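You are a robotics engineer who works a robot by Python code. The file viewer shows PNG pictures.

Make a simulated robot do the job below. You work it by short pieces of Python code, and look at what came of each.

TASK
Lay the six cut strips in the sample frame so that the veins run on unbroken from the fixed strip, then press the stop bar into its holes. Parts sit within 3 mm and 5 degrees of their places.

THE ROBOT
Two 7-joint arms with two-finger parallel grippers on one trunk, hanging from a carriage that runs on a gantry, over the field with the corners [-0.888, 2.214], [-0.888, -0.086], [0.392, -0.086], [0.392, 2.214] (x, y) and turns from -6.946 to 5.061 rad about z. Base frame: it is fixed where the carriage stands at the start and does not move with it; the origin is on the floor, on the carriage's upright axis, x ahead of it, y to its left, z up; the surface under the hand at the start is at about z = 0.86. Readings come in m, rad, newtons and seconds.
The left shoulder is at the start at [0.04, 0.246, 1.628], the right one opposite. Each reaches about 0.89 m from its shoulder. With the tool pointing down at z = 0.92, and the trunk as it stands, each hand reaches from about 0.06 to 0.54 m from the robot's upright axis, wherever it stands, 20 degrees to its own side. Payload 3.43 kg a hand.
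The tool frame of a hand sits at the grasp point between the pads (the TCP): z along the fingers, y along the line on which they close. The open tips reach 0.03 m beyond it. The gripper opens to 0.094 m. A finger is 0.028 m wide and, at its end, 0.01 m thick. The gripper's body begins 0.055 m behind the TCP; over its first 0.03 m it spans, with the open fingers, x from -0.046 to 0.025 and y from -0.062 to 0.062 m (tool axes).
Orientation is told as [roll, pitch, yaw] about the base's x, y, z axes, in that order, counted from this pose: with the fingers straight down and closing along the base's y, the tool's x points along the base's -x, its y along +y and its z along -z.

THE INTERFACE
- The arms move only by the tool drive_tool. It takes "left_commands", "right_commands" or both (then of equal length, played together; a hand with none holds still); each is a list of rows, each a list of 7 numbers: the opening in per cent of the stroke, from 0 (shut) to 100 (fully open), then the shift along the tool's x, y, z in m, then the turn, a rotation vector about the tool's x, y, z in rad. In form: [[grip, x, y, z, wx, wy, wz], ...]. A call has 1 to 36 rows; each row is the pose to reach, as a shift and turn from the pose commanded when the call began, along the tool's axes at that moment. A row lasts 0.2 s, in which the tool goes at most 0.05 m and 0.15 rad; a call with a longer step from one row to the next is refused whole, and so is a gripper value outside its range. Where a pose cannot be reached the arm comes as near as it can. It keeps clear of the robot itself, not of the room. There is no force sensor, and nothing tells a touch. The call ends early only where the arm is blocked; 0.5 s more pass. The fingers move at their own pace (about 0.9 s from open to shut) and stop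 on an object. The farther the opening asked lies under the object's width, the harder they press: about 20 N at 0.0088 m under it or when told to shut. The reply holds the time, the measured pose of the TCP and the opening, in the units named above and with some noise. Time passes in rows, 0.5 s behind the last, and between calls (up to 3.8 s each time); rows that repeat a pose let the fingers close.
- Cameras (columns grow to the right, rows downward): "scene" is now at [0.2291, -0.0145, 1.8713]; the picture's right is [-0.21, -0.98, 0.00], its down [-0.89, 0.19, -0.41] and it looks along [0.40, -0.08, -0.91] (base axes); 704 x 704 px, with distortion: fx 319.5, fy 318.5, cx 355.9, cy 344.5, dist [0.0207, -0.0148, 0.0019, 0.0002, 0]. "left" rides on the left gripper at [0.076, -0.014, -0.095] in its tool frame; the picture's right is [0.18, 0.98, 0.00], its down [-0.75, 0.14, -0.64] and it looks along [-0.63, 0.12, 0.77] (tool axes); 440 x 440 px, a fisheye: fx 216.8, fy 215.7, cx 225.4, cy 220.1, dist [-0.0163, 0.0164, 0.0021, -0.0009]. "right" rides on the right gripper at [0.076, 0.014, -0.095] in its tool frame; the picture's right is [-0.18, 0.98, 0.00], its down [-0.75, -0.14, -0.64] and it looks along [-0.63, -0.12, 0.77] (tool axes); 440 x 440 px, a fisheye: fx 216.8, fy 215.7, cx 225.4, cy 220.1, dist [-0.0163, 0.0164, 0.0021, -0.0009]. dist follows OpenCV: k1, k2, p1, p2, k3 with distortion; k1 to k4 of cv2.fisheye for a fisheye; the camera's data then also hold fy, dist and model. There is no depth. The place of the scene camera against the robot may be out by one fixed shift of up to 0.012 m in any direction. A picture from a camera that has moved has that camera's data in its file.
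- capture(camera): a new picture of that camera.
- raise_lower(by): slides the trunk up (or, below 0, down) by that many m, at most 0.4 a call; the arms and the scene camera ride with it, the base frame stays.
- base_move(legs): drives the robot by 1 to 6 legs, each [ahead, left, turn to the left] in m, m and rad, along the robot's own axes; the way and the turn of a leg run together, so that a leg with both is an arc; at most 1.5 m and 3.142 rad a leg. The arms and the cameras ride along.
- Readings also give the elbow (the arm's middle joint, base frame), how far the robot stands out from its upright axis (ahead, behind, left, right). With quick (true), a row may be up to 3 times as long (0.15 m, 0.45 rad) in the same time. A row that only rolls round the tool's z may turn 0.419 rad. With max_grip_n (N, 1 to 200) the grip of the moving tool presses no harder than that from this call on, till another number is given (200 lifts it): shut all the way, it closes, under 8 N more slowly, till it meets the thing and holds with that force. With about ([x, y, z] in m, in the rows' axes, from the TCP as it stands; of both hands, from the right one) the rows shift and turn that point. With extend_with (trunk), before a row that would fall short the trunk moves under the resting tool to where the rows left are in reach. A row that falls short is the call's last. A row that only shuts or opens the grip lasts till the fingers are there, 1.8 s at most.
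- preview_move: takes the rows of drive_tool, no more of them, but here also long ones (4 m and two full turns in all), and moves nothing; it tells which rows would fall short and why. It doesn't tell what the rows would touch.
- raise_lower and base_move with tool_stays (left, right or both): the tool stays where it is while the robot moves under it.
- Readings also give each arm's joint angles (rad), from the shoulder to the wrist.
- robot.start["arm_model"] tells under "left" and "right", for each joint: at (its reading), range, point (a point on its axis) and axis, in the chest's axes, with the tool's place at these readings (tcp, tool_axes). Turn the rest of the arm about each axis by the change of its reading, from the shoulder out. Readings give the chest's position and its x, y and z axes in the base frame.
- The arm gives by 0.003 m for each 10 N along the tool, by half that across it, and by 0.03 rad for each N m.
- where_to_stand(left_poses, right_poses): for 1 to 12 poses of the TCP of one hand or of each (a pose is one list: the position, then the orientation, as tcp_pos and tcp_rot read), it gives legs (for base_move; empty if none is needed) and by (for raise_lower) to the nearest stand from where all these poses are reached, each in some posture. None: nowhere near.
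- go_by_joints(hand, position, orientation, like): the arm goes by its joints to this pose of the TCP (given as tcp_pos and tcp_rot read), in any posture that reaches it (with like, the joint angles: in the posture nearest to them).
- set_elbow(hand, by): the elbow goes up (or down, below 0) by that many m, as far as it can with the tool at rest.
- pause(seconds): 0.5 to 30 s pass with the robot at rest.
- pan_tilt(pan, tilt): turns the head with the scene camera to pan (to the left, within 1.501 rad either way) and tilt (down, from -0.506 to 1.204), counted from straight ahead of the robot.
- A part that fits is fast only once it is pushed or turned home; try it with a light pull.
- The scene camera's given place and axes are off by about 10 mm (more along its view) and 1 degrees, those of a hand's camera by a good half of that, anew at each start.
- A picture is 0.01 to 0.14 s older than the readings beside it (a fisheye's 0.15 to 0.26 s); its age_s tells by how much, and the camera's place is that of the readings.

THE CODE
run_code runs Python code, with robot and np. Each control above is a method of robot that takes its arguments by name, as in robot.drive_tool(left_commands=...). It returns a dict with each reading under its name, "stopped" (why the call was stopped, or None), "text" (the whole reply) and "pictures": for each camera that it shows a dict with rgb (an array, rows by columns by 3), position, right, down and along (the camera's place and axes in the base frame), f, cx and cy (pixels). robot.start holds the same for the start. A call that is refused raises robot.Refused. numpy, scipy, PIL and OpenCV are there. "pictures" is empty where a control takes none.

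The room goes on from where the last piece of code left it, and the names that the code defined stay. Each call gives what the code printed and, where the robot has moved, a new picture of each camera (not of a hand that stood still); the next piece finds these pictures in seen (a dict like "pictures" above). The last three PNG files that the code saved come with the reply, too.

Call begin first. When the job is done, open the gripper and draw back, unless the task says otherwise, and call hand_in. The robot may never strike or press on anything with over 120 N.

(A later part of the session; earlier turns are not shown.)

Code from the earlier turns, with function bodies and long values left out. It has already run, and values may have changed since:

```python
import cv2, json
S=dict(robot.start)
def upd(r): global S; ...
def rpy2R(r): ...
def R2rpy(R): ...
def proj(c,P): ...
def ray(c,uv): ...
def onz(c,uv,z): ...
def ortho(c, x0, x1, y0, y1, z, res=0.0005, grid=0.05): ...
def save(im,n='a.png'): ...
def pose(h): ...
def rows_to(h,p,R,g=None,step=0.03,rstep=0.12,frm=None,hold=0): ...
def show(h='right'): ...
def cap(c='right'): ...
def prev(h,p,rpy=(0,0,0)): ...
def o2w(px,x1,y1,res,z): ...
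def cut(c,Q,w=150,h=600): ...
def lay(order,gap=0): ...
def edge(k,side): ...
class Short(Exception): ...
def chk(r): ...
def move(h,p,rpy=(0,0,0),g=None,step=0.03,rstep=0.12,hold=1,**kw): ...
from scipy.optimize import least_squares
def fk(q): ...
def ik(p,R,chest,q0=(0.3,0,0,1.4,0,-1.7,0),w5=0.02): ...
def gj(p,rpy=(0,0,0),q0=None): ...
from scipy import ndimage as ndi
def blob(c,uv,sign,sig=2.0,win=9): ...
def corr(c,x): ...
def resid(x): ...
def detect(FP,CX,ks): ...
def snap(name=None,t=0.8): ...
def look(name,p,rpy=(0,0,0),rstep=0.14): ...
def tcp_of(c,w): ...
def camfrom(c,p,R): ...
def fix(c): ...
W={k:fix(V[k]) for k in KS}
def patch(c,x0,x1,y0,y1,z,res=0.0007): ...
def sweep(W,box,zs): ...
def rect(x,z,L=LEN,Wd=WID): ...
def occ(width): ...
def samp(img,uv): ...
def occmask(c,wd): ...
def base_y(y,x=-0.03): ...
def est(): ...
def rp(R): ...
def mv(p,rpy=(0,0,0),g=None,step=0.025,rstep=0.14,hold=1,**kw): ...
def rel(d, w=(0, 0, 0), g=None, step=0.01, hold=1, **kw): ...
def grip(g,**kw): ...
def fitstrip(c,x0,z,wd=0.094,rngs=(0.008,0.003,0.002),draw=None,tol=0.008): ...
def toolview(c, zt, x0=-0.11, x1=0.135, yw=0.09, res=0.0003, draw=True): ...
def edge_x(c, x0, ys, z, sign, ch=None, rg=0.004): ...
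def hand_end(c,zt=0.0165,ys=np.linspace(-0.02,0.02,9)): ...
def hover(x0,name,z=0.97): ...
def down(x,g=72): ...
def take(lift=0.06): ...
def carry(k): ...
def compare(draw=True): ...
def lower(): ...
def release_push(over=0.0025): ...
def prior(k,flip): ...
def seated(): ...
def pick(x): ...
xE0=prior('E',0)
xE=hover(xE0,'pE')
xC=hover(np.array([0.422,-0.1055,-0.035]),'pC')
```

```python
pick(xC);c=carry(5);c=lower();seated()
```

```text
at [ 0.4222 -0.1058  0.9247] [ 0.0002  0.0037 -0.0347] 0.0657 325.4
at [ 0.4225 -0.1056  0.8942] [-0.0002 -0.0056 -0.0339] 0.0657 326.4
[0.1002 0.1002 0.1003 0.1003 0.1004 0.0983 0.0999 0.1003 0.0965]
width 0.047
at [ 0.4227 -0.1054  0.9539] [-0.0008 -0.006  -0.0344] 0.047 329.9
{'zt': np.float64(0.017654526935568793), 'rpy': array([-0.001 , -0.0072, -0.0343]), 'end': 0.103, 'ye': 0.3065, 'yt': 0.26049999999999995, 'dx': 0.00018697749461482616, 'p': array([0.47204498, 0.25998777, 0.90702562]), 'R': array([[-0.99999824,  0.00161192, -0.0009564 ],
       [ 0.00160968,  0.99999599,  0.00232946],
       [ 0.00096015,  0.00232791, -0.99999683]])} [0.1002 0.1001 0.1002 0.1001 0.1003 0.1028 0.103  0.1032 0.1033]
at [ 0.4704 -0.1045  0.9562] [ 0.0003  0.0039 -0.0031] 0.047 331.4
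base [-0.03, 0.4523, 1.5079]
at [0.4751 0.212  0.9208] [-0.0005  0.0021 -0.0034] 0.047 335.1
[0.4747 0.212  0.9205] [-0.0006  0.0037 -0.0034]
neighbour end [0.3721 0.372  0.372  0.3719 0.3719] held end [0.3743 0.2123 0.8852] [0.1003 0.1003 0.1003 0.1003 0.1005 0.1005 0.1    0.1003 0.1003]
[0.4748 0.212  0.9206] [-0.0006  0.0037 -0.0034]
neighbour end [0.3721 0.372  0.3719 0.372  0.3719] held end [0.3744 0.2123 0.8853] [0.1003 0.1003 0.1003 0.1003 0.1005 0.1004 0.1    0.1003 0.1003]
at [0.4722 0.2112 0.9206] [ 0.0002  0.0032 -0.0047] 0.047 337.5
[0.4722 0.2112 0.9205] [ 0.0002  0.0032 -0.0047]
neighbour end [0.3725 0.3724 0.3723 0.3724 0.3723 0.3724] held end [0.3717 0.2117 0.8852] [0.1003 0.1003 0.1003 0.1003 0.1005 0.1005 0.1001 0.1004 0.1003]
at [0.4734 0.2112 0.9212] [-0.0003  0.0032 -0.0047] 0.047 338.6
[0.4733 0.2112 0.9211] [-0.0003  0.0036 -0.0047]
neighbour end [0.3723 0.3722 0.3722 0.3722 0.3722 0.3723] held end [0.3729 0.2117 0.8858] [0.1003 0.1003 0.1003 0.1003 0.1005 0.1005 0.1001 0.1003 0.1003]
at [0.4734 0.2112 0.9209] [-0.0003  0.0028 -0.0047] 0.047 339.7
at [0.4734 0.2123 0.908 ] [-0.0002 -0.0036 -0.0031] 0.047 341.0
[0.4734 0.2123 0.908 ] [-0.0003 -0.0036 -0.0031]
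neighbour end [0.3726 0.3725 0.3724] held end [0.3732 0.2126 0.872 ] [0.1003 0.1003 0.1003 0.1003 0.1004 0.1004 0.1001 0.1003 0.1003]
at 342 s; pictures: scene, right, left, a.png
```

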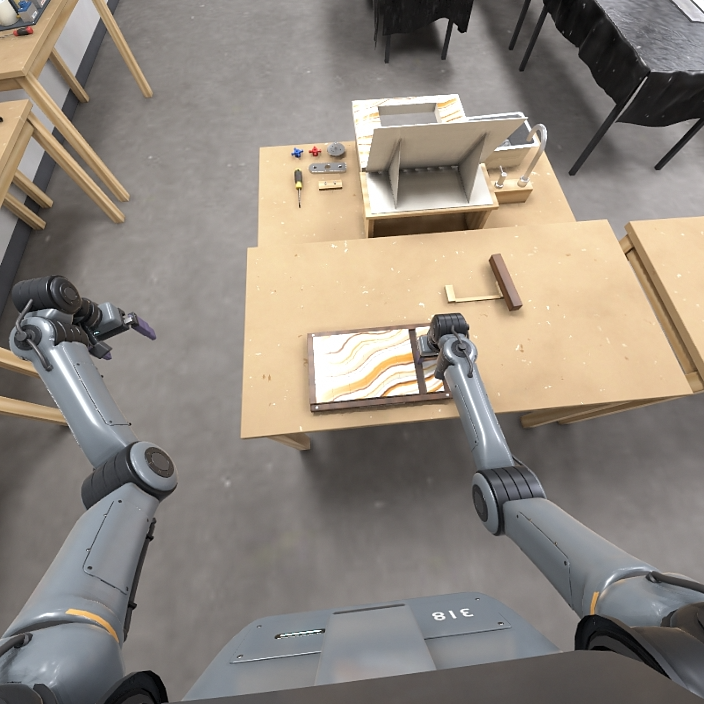

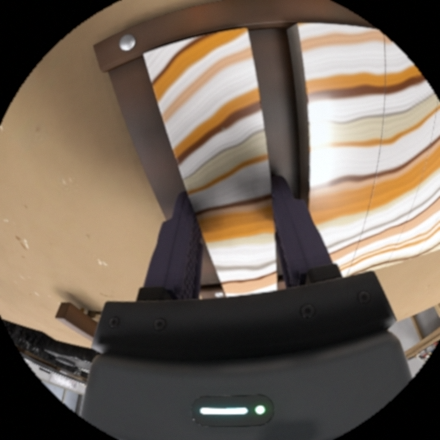

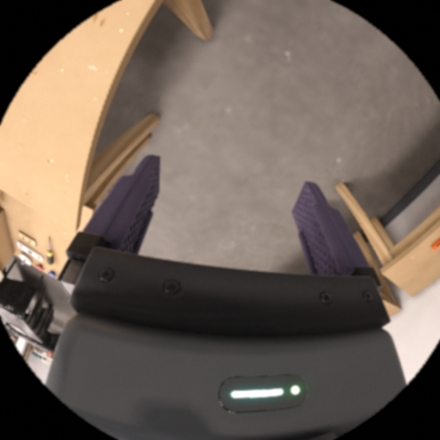

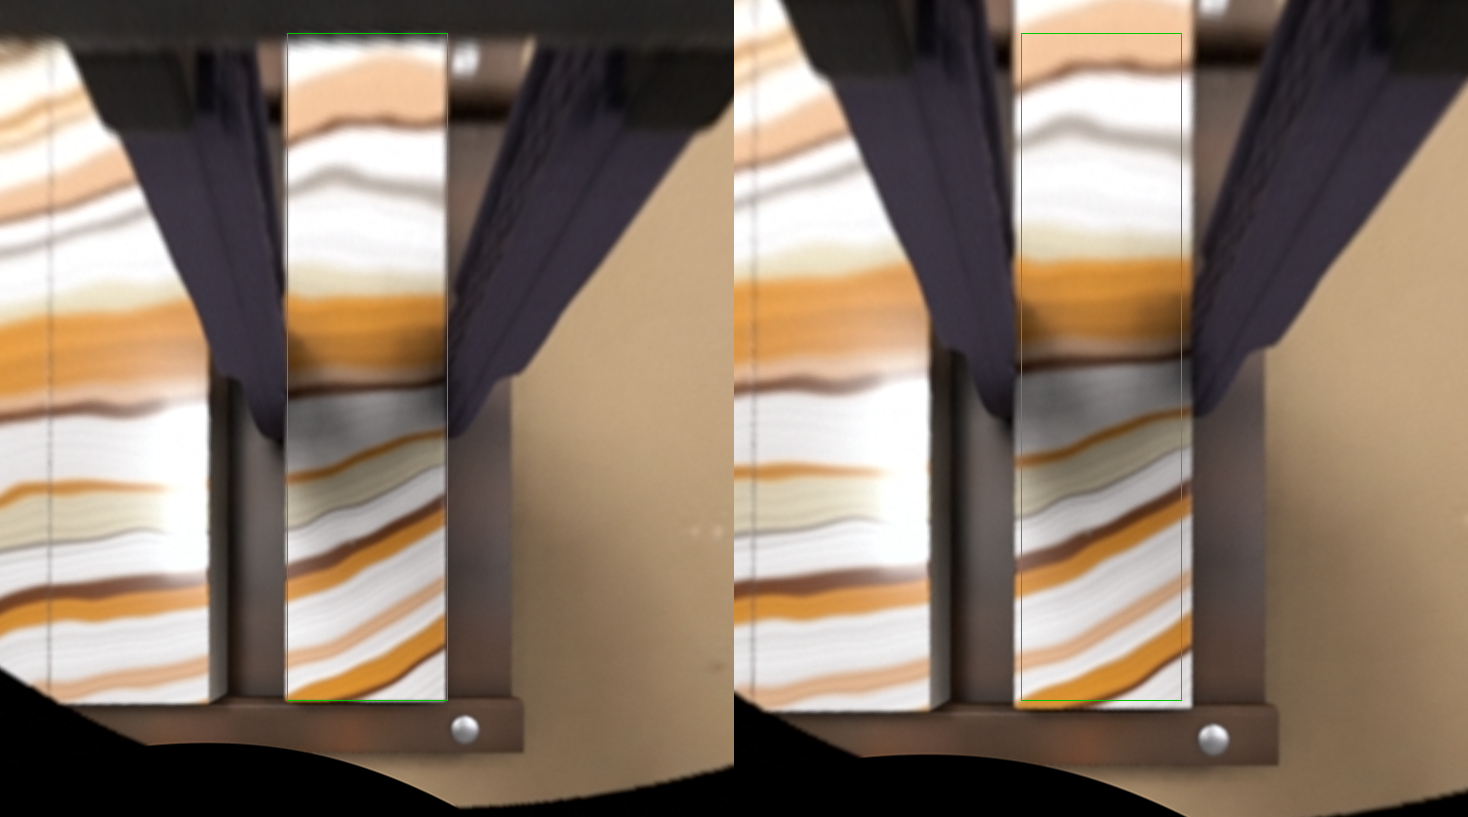

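```python
release_push(over=0.0035)
mv([0.485,0.23,0.98],(0,0,0))
W['row1']=c=fix(snap('row1'))
save(ortho(c,0.345,0.605,0.14,0.45,0.8905,0.0003,0.02),'a.png')
base_y(0.17,0.19)
mv([0.70,-0.085,1.0],(0,0,0))
W['b0']=c=fix(snap('b0'))
save(ortho(c,0.58,0.85,-0.2,0.13,0.905,0.0003,0.02),'c.png')
```

```text
width 0.0564
at [0.4733 0.2122 0.9461] [-0.0006 -0.0047 -0.0035] 0.0564 343.4
at [0.4707 0.1658 0.9446] [0.001  0.0001 1.5737] 0.0937 346.3
at [0.4726 0.1653 0.9057] [ 0.0042 -0.0001  1.5775] 0.0937 347.8
at [0.474  0.1974 0.9085] [0.0021 0.0041 1.571 ] 0.0935 350.0
pushed to [0.474  0.1977 0.9085] nominal 0.1965
at [0.4746 0.1915 0.9086] [0.0016 0.0004 1.5785] 0.0934 351.3
at [0.4734 0.1902 0.969 ] [0.0027 0.0008 1.5787] 0.0934 352.5
at [0.4865 0.2311 0.9799] [ 0.0018 -0.0017 -0.0059] 0.0934 355.3
base [0.1881, 0.1715, 1.5078]
at [ 0.7009 -0.0851  0.9992] [-0.0003 -0.003   0.0027] 0.0934 360.0
at 361 s; pictures: scene, right, left, b.png, a.png, c.png
```

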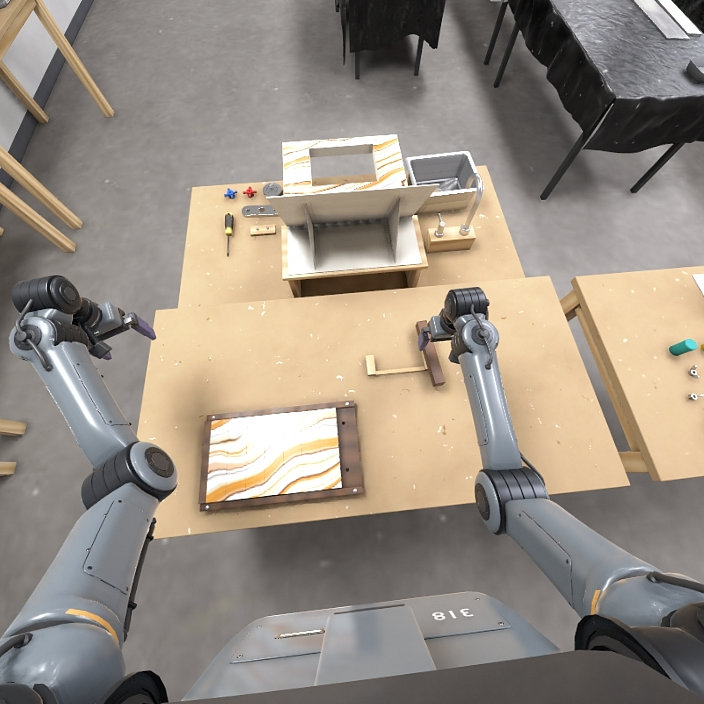

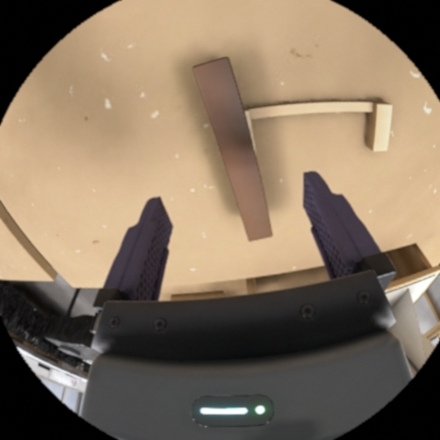

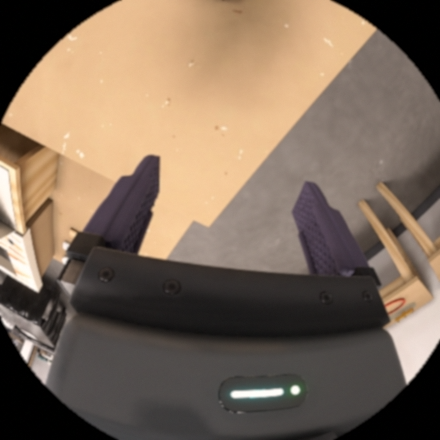

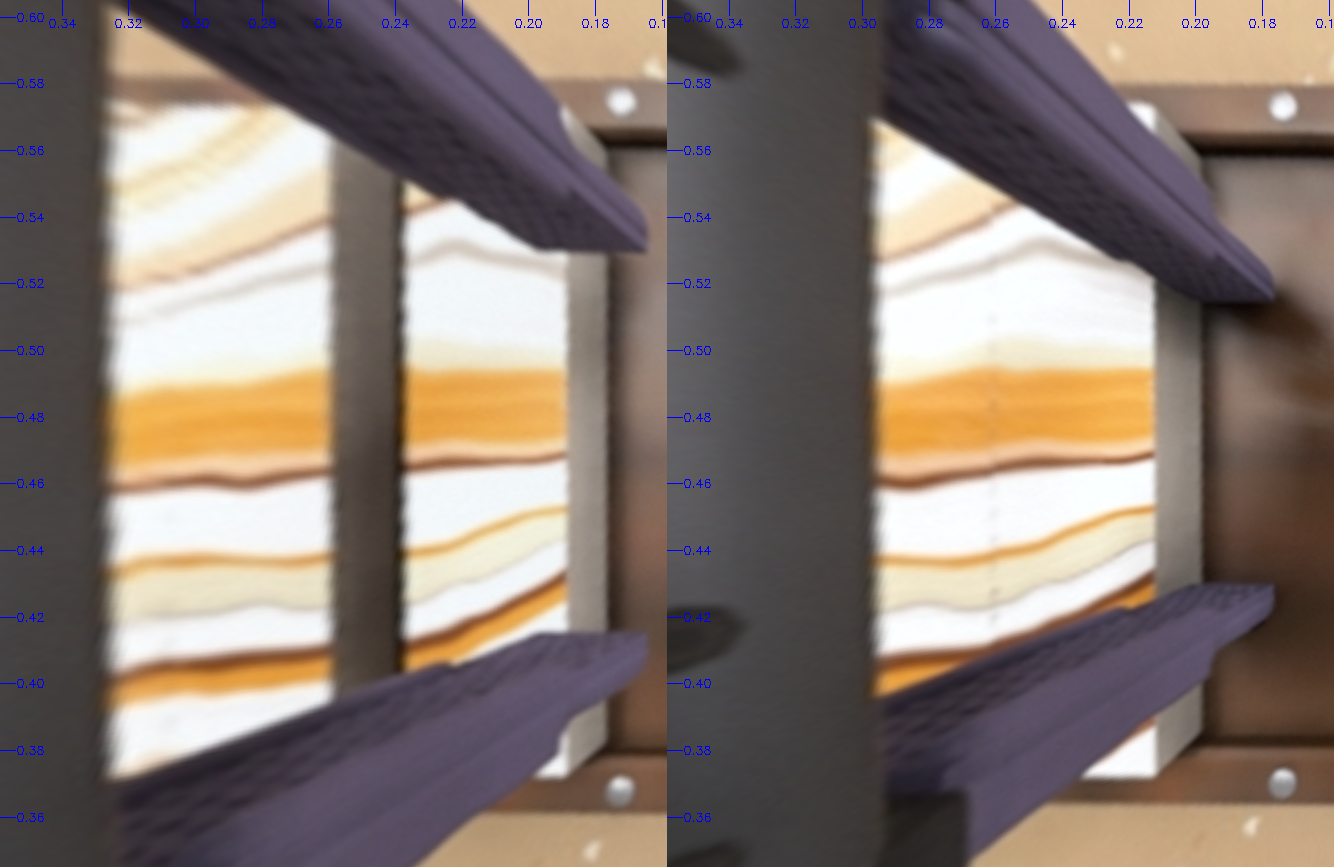

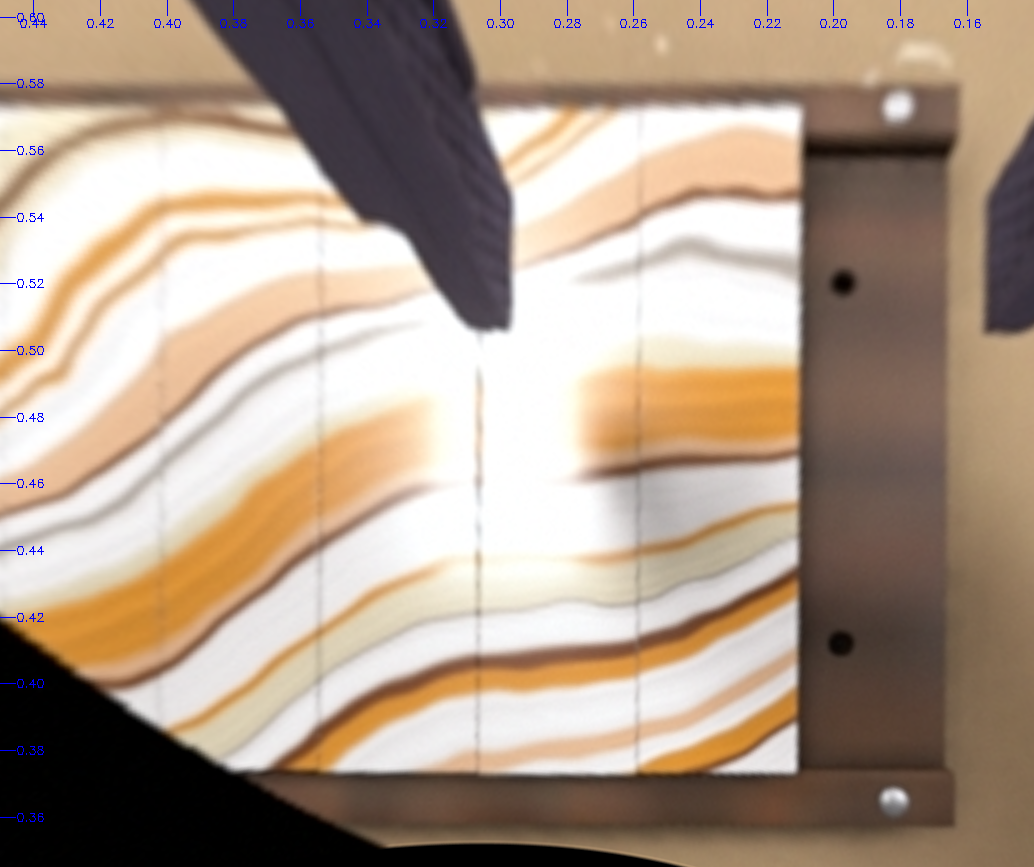

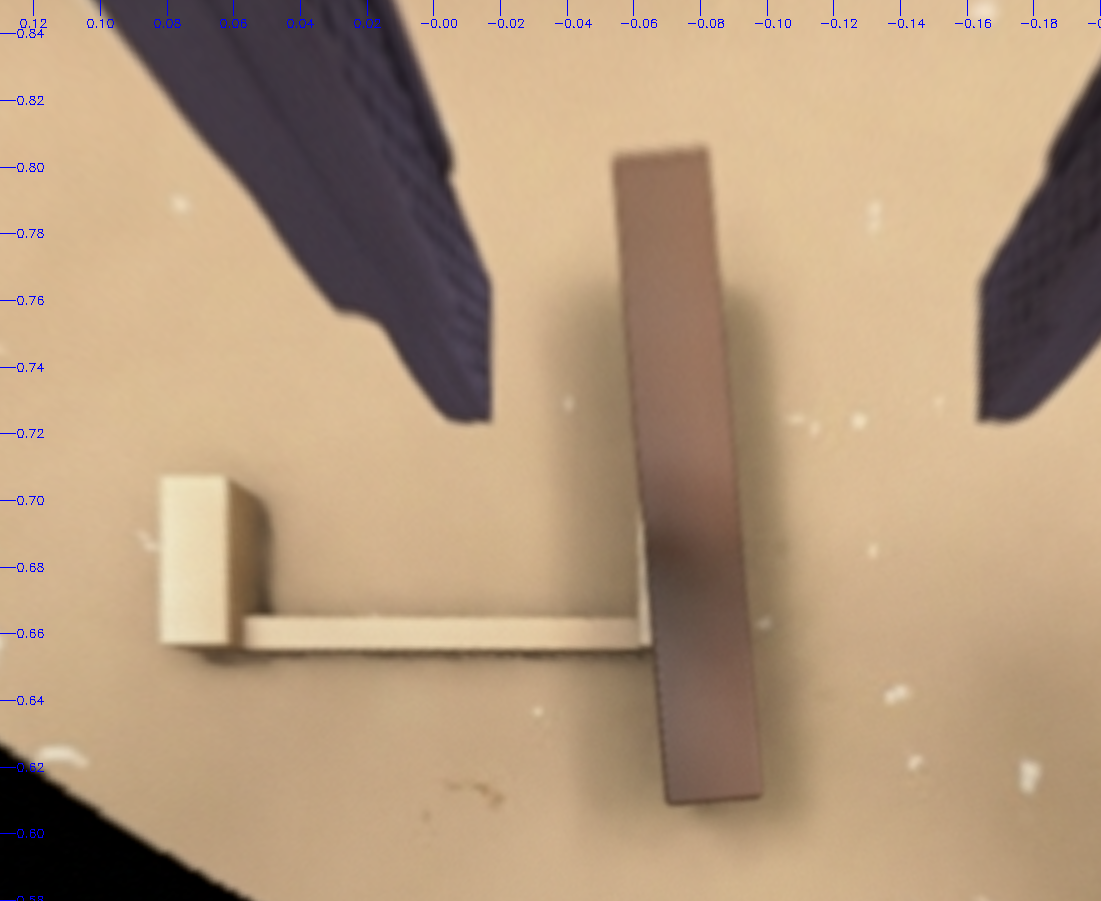

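```python
mv([0.70,-0.19,0.975],(0,0,np.pi/2))
W['b1']=fix(snap('b1'))
mv([0.70,-0.185,0.925],(0,0,np.pi/2))
W['b2']=fix(snap('b2'))
def side(c,P0,e,L=0.26,z0=0.84,z1=0.94,res=0.0002):
    s_,z=np.meshgrid(np.arange(-L/2,L/2,res),np.arange(z1,z0,-res))
    P=np.stack([P0[0]+s_*e[0],P0[1]+s_*e[1],z],-1);uv=proj(c,P).astype(np.float32)
    o=cv2.remap(c['rgb'],uv[...,0],uv[...,1],cv2.INTER_CUBIC)
    for zz in np.arange(z0+.01,z1,0.01):
        r=int(round((z1-zz)/res));cv2.line(o,(0,r),(15,r),(0,0,255),1);cv2.putText(o,'%.2f'%zz,(16,r+4),0,0.4,(0,0,255),1)
    for ss in np.arange(-0.12,0.121,0.02):
        r=int(round((ss+L/2)/res));cv2.line(o,(r,0),(r,15),(0,0,255),1);cv2.putText(o,'%.2f'%ss,(r-14,27),0,0.4,(0,0,255),1)
    return o
e=np.array([np.cos(.08),np.sin(.08)])
save(np.vstack([side(W[k],(0.70,-0.076),e) for k in('b1','b2')]))
save(cv2.resize(W['b2']['rgb'][120:310,90:400],None,fx=4,fy=4,interpolation=cv2.INTER_CUBIC),'b.png')
```

```text
at [ 0.7002 -0.1897  0.9755] [ 0.001  -0.0017  1.5711] 0.0934 363.7
at [ 0.7002 -0.1852  0.9256] [ 0.0017 -0.0013  1.5685] 0.0934 365.6
at 366 s; pictures: scene, right, a.png, b.png
```

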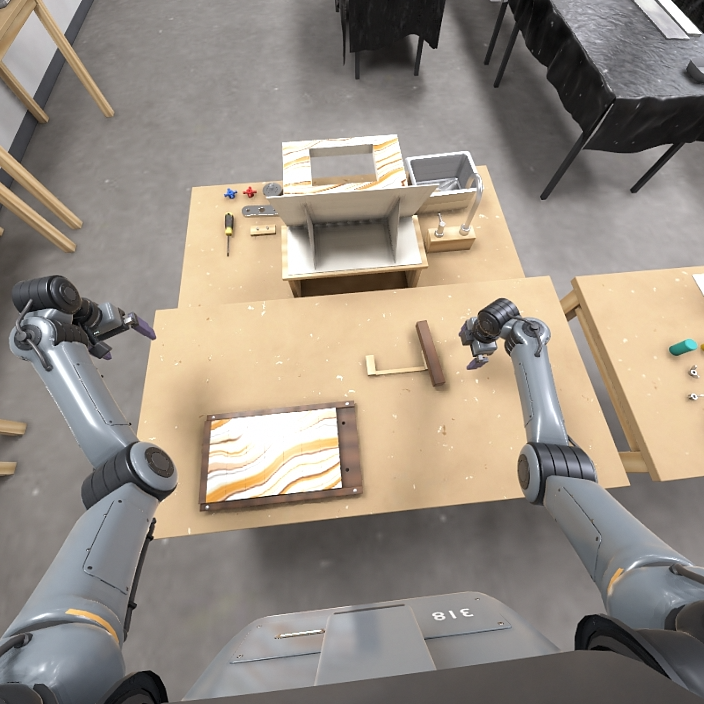

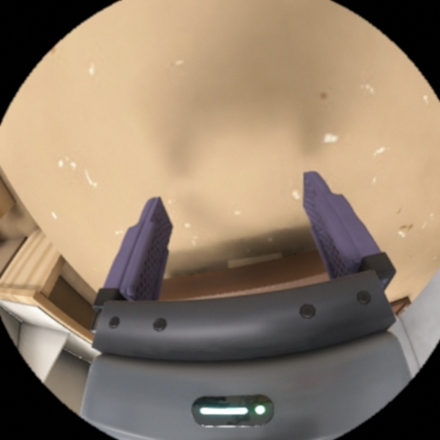

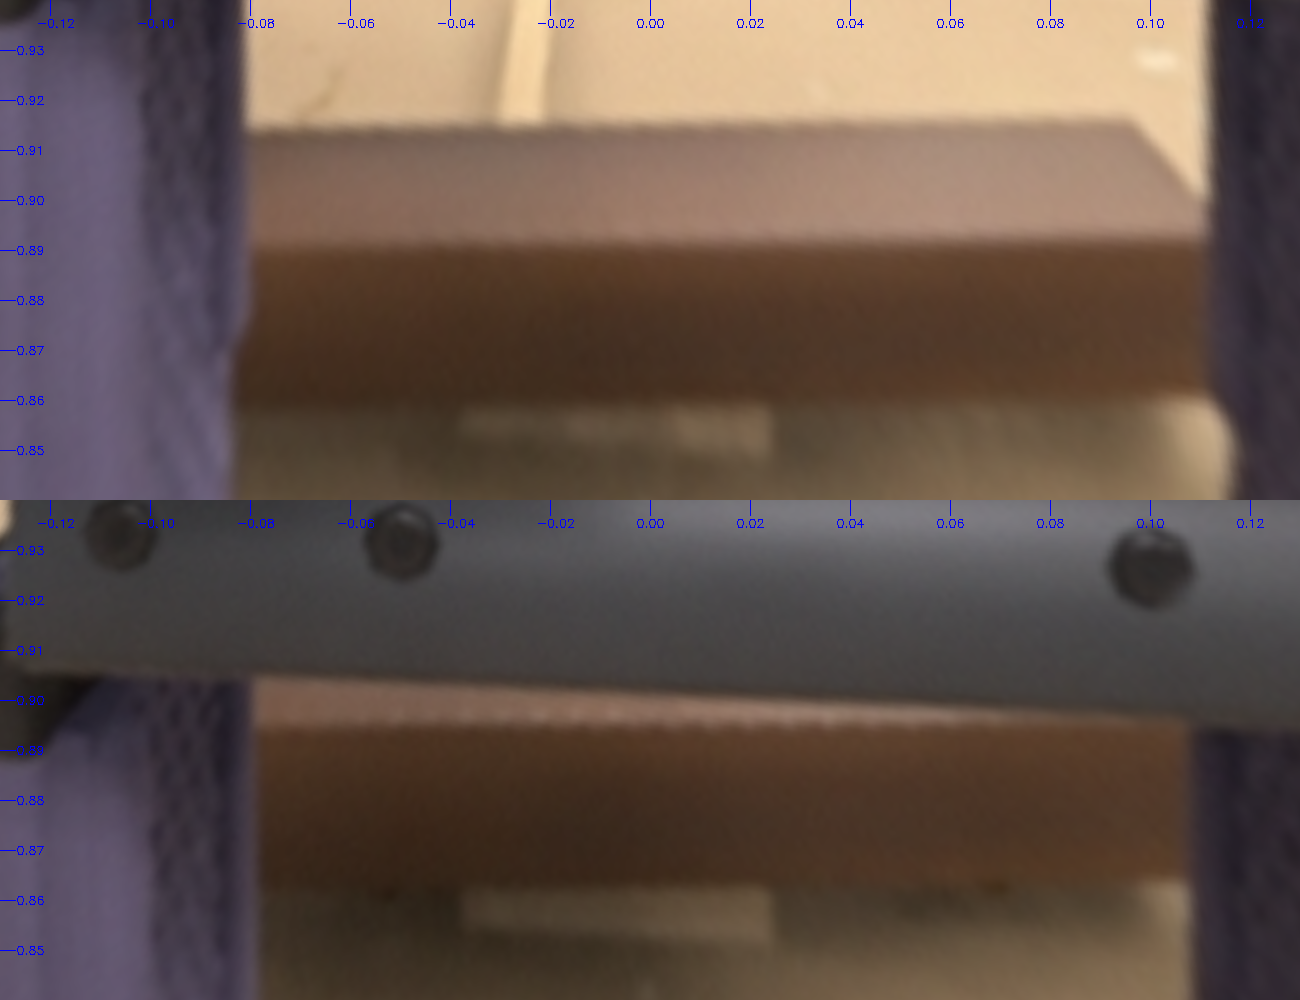

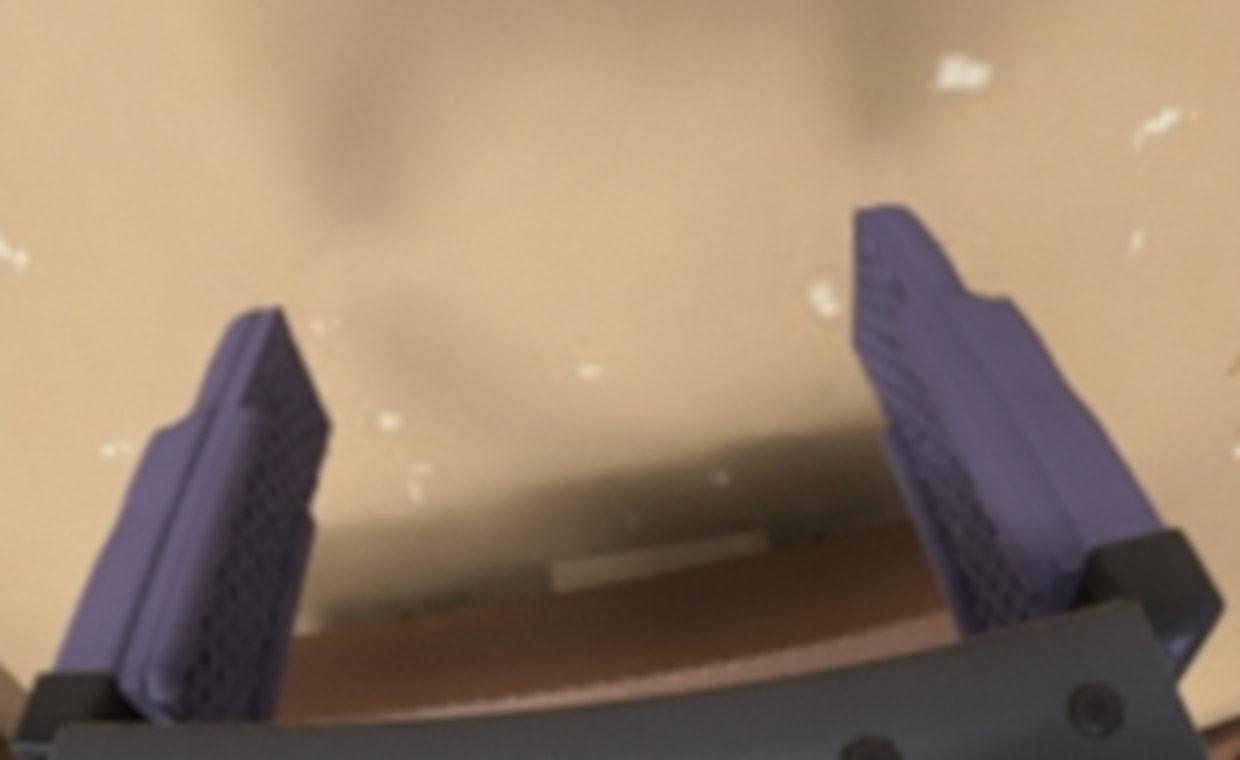

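```python
mv([0.705,-0.17,0.96],(0,0,np.pi/2))
print(robot.preview_move(right_commands=rows_to('right',[0.705,-0.16,0.925],rpy2R((0,-0.65,np.pi/2))))['text'])
mv([0.705,-0.16,0.955],(0,-0.65,np.pi/2))
mv([0.705,-0.16,0.925],(0,-0.65,np.pi/2))
W['b3']=fix(snap('b3'));print(W['b3']['position'],S['right_joint angles'])
im=side(W['b3'],(0.70,-0.076),e)
save(np.vstack([im,(255*(im/255.)**0.5).astype(np.uint8)]))
```

```text
at [ 0.7045 -0.1691  0.9608] [-0.0023 -0.0018  1.5775] 0.0934 367.2
every row is in reach
at [ 0.7051 -0.1596  0.9541] [ 0.0037 -0.6482  1.5697] 0.0934 368.7
at [ 0.7048 -0.1606  0.925 ] [ 0.0063 -0.6486  1.5607] 0.0934 369.4
[ 0.69346754 -0.27709022  0.94618761] [0.606, 0.178, 0.881, 0.482, -0.843, -1.435, -1.501]
at 370 s; pictures: scene, right, a.png
```

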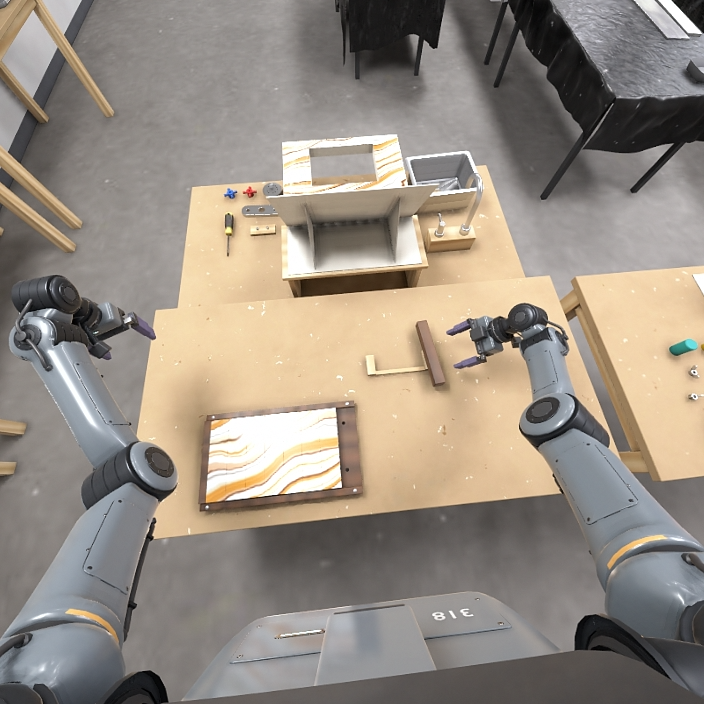

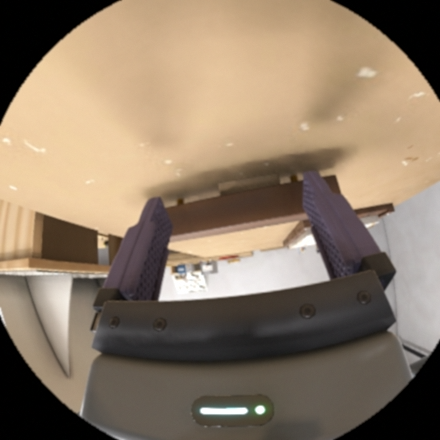

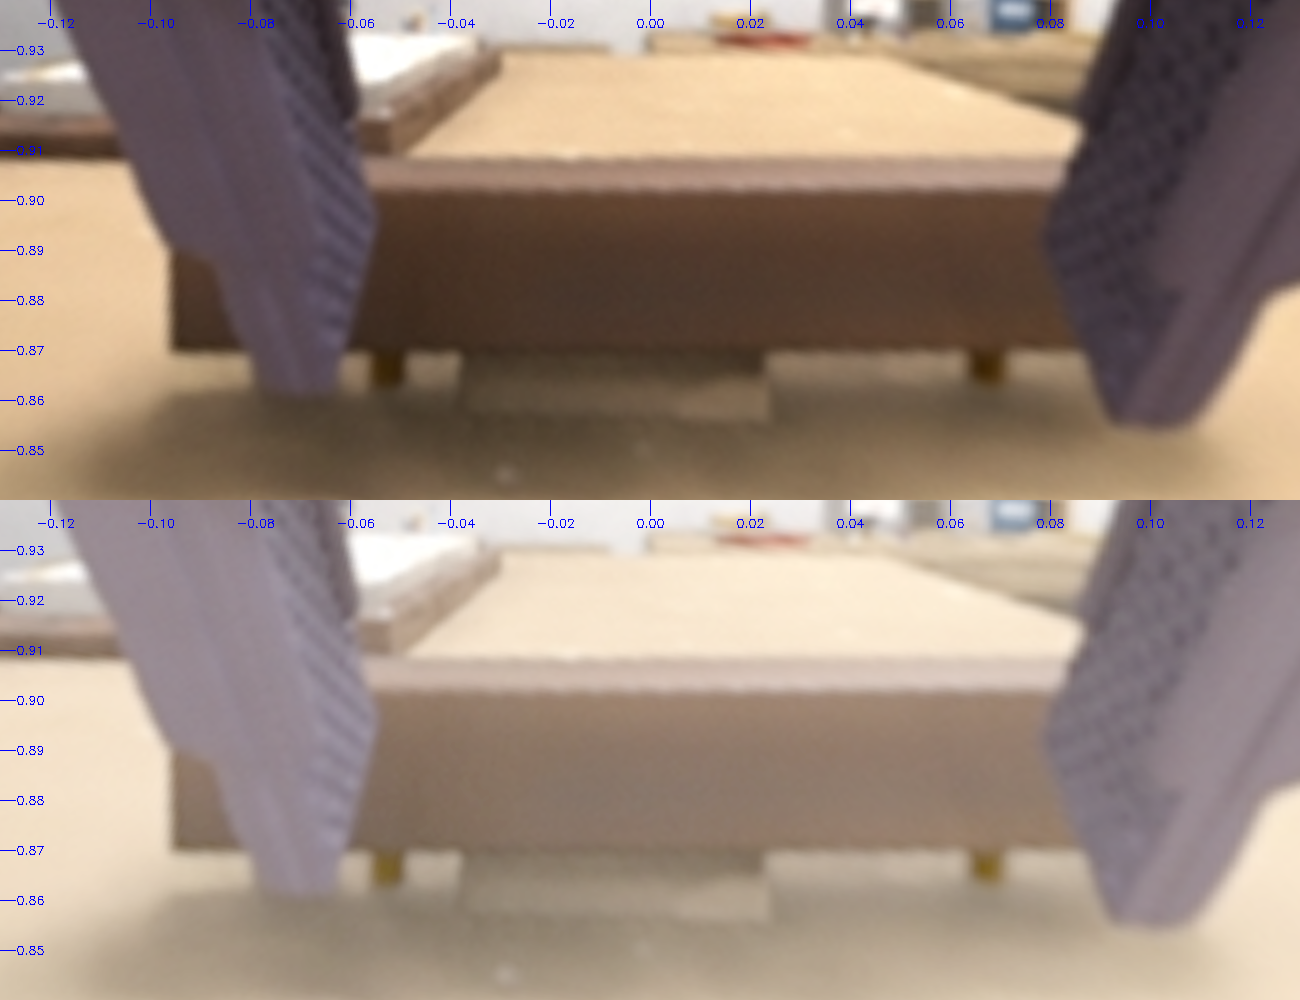

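```python
mv([0.705,-0.17,0.96],(0,-0.65,np.pi/2))
mv([0.705,-0.17,0.99],(0,0,np.pi/2))
mv([0.7075,-0.06,0.99],(0,0,np.pi/2))
W['b4']=fix(snap('b4'))
mv([0.715,-0.078,0.99],(0,0,0.08))
W['b5']=fix(snap('b5'));print(S['right_joint angles'])
def fitbar(c,x0,z,wd=0.094,rngs=(0.003,0.002)):
    B=ndi.gaussian_filter(c['rgb'].astype(float).mean(2),0.5);m=occmask(c,wd).astype(float)
    x=np.array(x0,float);xi=x.copy()
    for rg in rngs:
        Q=rect(x,z,x[3],x[4]);pts=[]
        for i in range(4):
            a,b=Q[i],Q[(i+1)%4];d=(b-a)/np.linalg.norm(b-a);n=np.array([-d[1],d[0],0])
            if n@(a-Q.mean(0))<0:n=-n
            for t in np.linspace(.12,.88,10 if i%2==0 else 40):
                ss=np.arange(-rg-.001,rg+.001,0.0001);P=a+(b-a)*t+ss[:,None]*n;uv=proj(c,P)
                if samp(m,uv).max()>0: continue
                v=samp(B,uv);g=np.abs(ndi.gaussian_filter1d(v,4,order=1));g[:10]=0;g[-10:]=0;j=g.argmax()
                if g[j]>0.6 and 10<j<len(ss)-11: pts.append((i,P[j]))
        def f(x):
            e=np.array([np.cos(x[2]),np.sin(x[2])]);n=np.array([-e[1],e[0]]);o=[]
            for i,P in pts:
                d=P[:2]-x[:2];o.append([d@e-x[3]/2,-d@n-x[4]/2,-d@e-x[3]/2,d@n-x[4]/2][i])
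            return np.r_[o,0.05*(x[3:]-xi[3:]),0.02*(x[:2]-xi[:2]),0.002*(x[2]-xi[2])]
        x=least_squares(f,x,loss='cauchy',f_scale=0.0004,x_scale=[.001,.001,.01,.001,.001]).x
    print('fit',x.round(4),[sum(1 for i,P in pts if i==k) for k in range(4)])
    res=0.0003;x1,y1=xi[0]+.125,xi[1]+.06
    o=ortho(c,x1-.25,x1,y1-.12,y1,z,res,0.02);Q=rect(x,z,x[3],x[4])
    cv2.polylines(o,[np.stack([(y1-Q[:,1])/res,(x1-Q[:,0])/res],1).round().astype(np.int32)],True,(0,200,0),1)
    return x,o
fb=[fitbar(W[k],(0.707,-0.076,0.08,0.194,0.028),0.905) for k in('b0','b4','b5')]
save(np.hstack([o for x,o in fb]))
```

```text
at [ 0.7045 -0.1705  0.9609] [-0.0069 -0.6451  1.5755] 0.0934 370.9
at [ 0.7045 -0.1698  0.9892] [ 0.0001 -0.0038  1.5712] 0.0934 372.4
at [ 0.7078 -0.0607  0.9892] [-0.0009 -0.0059  1.5709] 0.0934 373.8
at [ 0.7157 -0.078   0.9909] [-0.003  -0.0012  0.0781] 0.0934 377.2
[0.286, 0.003, 0.038, 1.344, -0.178, -1.628, 0.059]
fit [ 0.7069 -0.0761  0.0861  0.1966  0.0302] [10, 20, 10, 40]
fit [ 0.707  -0.0756  0.0937  0.1974  0.0293] [10, 36, 10, 40]
fit [ 0.7069 -0.076   0.0872  0.1973  0.0304] [10, 25, 10, 40]
at 378 s; pictures: scene, right, a.png
```

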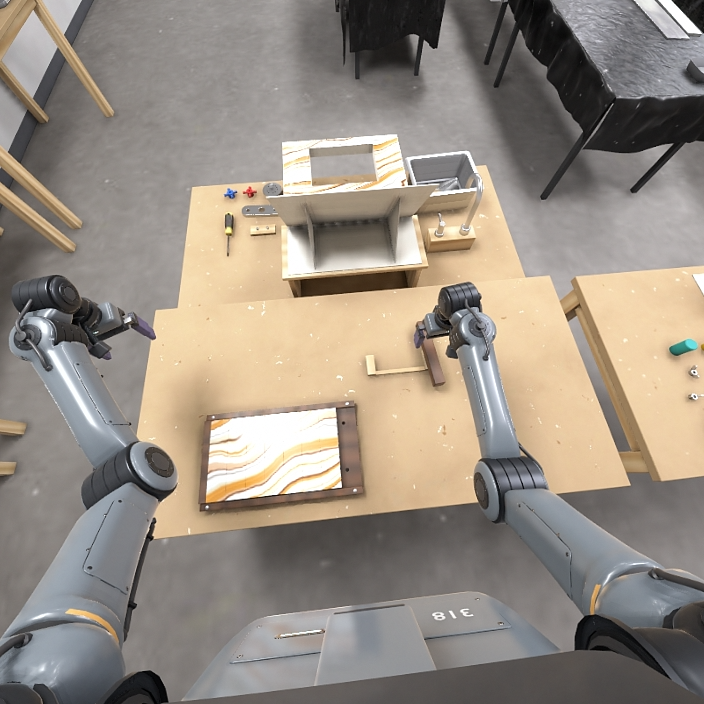

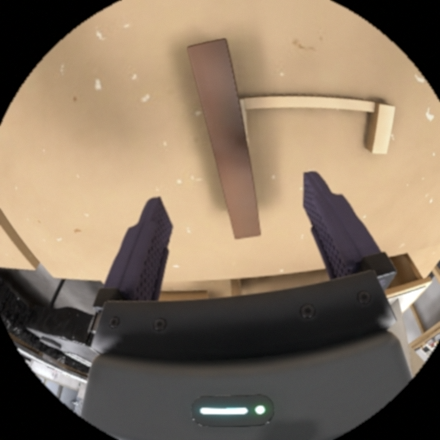

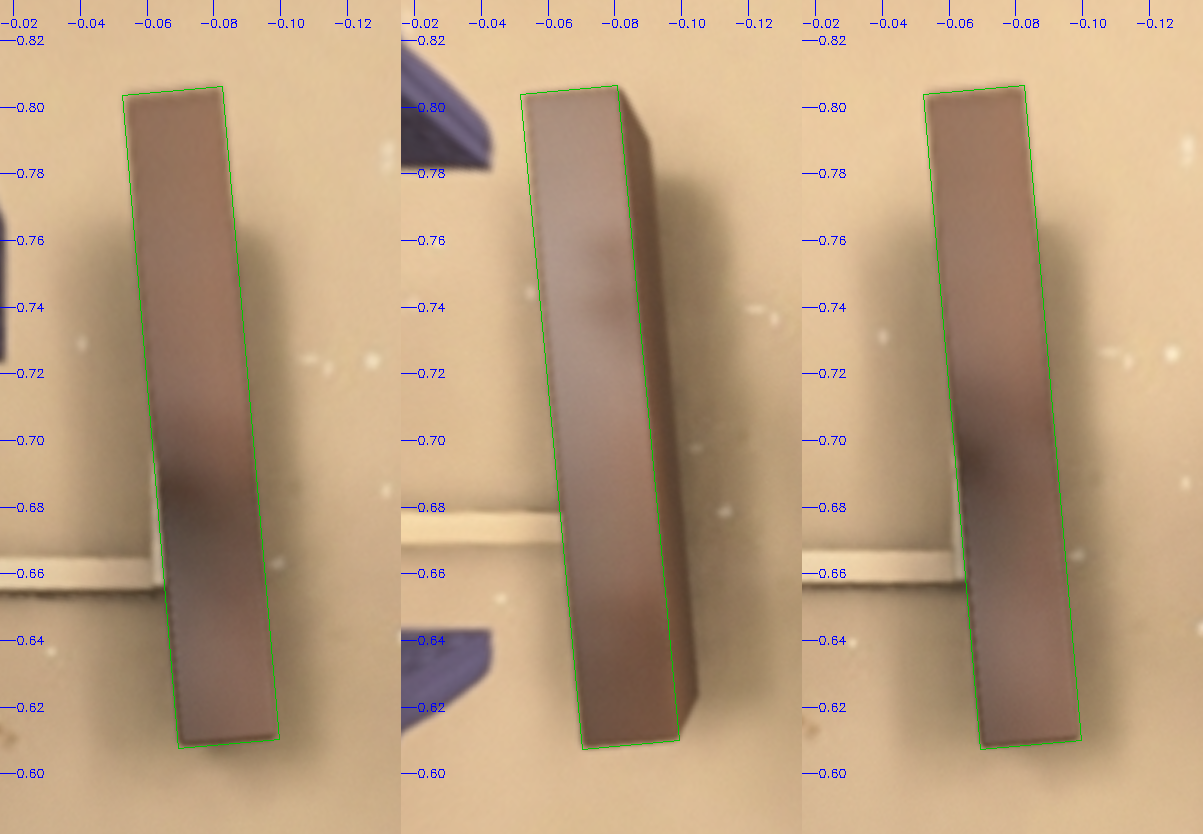

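```python
mv([0.707,-0.076,0.95],(0,0,0.088),g=55)
mv([0.707,-0.076,0.9235],(0,0,0.088),step=0.01)
def barview(c,zt,yw=0.05):
    o=toolview(c,zt,yw=yw,res=0.00025,draw=False);res=0.00025
    a=lambda x,y:(int(round((yw-y)/res)),int(round((x+.11)/res)))
    cv2.rectangle(o,a(-.0985,.015),a(.0985,-.015),(0,200,0),1);return o
c0=fix(snap(t=0.5));print(c0['T'][0],rp(c0['T'][1]))
save(barview(c0,c0['T'][0][2]-0.905))
```

```text
at [ 0.7061 -0.0767  0.9487] [-0.0018  0.0001  0.088 ] 0.0514 379.2
at [ 0.7065 -0.0765  0.9242] [-0.0021  0.001   0.0879] 0.0514 380.2
[ 0.70669121 -0.07653904  0.92449211] [-0.0022  0.0001  0.088 ]
at 381 s; pictures: scene, right, a.png
```

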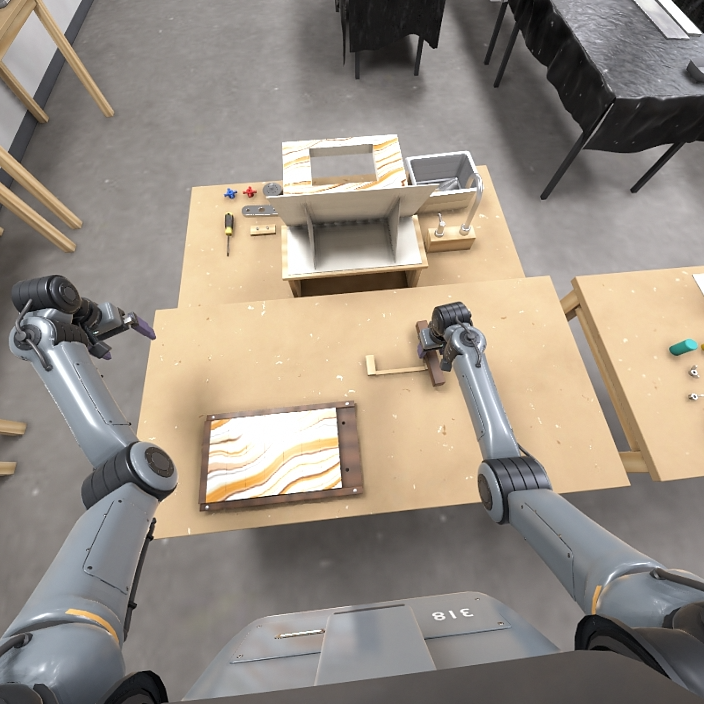

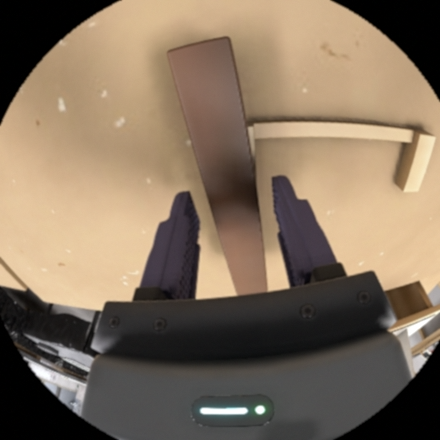

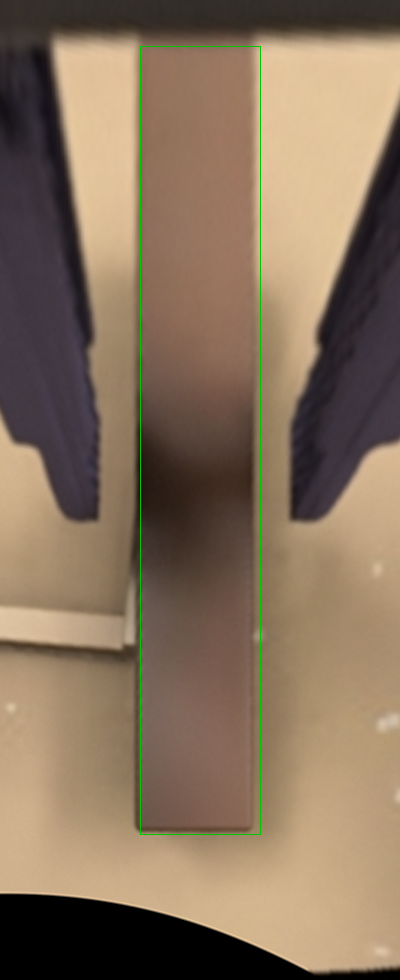

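```python
rel((0,0.0012,-0.0008))
grip(0)
c1=fix(snap('bar1',t=0.5));print(c1['T'][0],rp(c1['T'][1]));ZB=c1['T'][0][2]-0.905
assert 0.026<S['right_width']<0.032
rel((0,0,0.05),step=0.01)
c2=fix(snap('bar2',t=0.5))
save(np.hstack([barview(k,ZB) for k in(c1,c2)]))
```

```text
at [ 0.7066 -0.0756  0.9235] [-0.0017  0.0003  0.0878] 0.0514 381.2
width 0.0296
[ 0.70664958 -0.07517039  0.92354471] [-0.0018  0.0002  0.0881]
at [ 0.7062 -0.074   0.9739] [-0.0022 -0.0016  0.0879] 0.0296 384.5
at 385 s; pictures: scene, right, a.png
```

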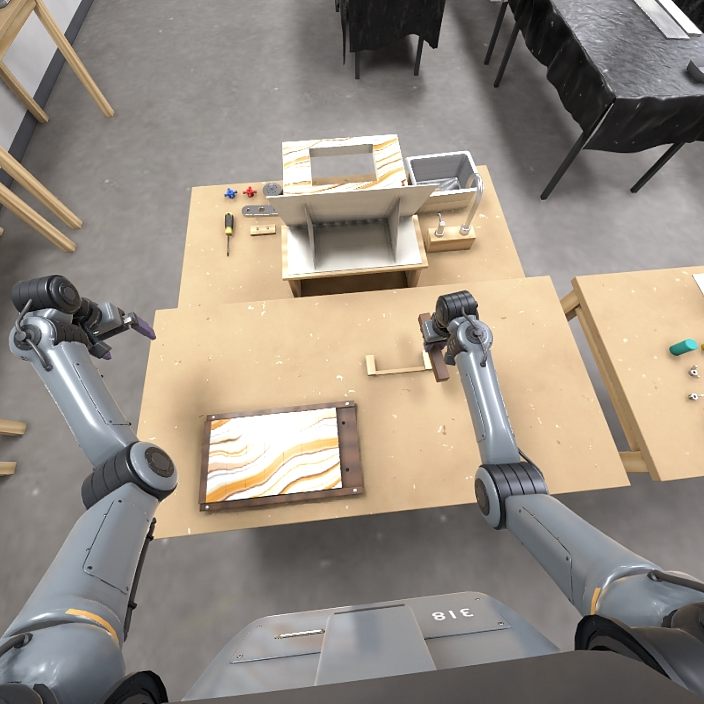

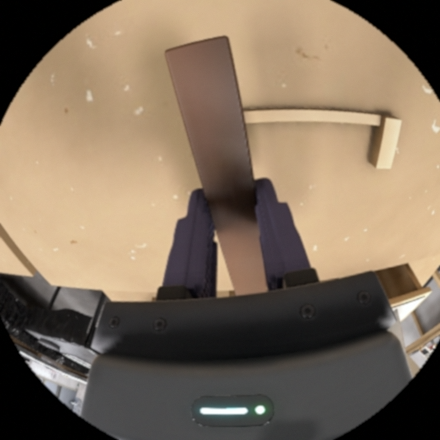

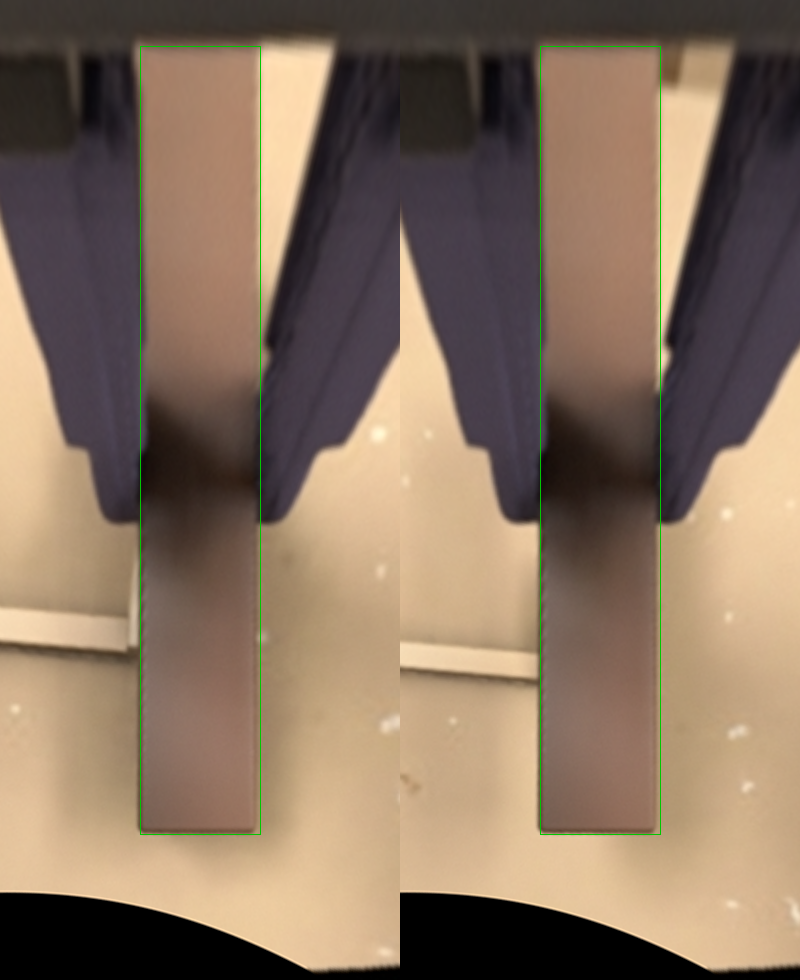

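```python
mv([0.70,-0.05,0.975],(0,0,0))
base_y(0.425,-0.03)
mv([0.4725,0.160,0.948],(0,0,0),step=0.012)
c=fix(snap('ins0'));print(c['T'][0],rp(c['T'][1]))
save(np.hstack([ortho(c,0.345,0.605,0.13,0.27,z,0.00025,0.02) for z in(0.872,0.8905)]))
```

```text
at [ 0.7007 -0.0505  0.9745] [-0.002   0.0088  0.0027] 0.0296 385.6
base [-0.0287, 0.4288, 1.5064]
at [0.4722 0.16   0.9479] [-0.0009 -0.0007  0.0003] 0.0296 390.1
[0.47225217 0.15849191 0.94758266] [-0.0014  0.0003 -0.0016]
at 391 s; pictures: scene, right, left, a.png
```

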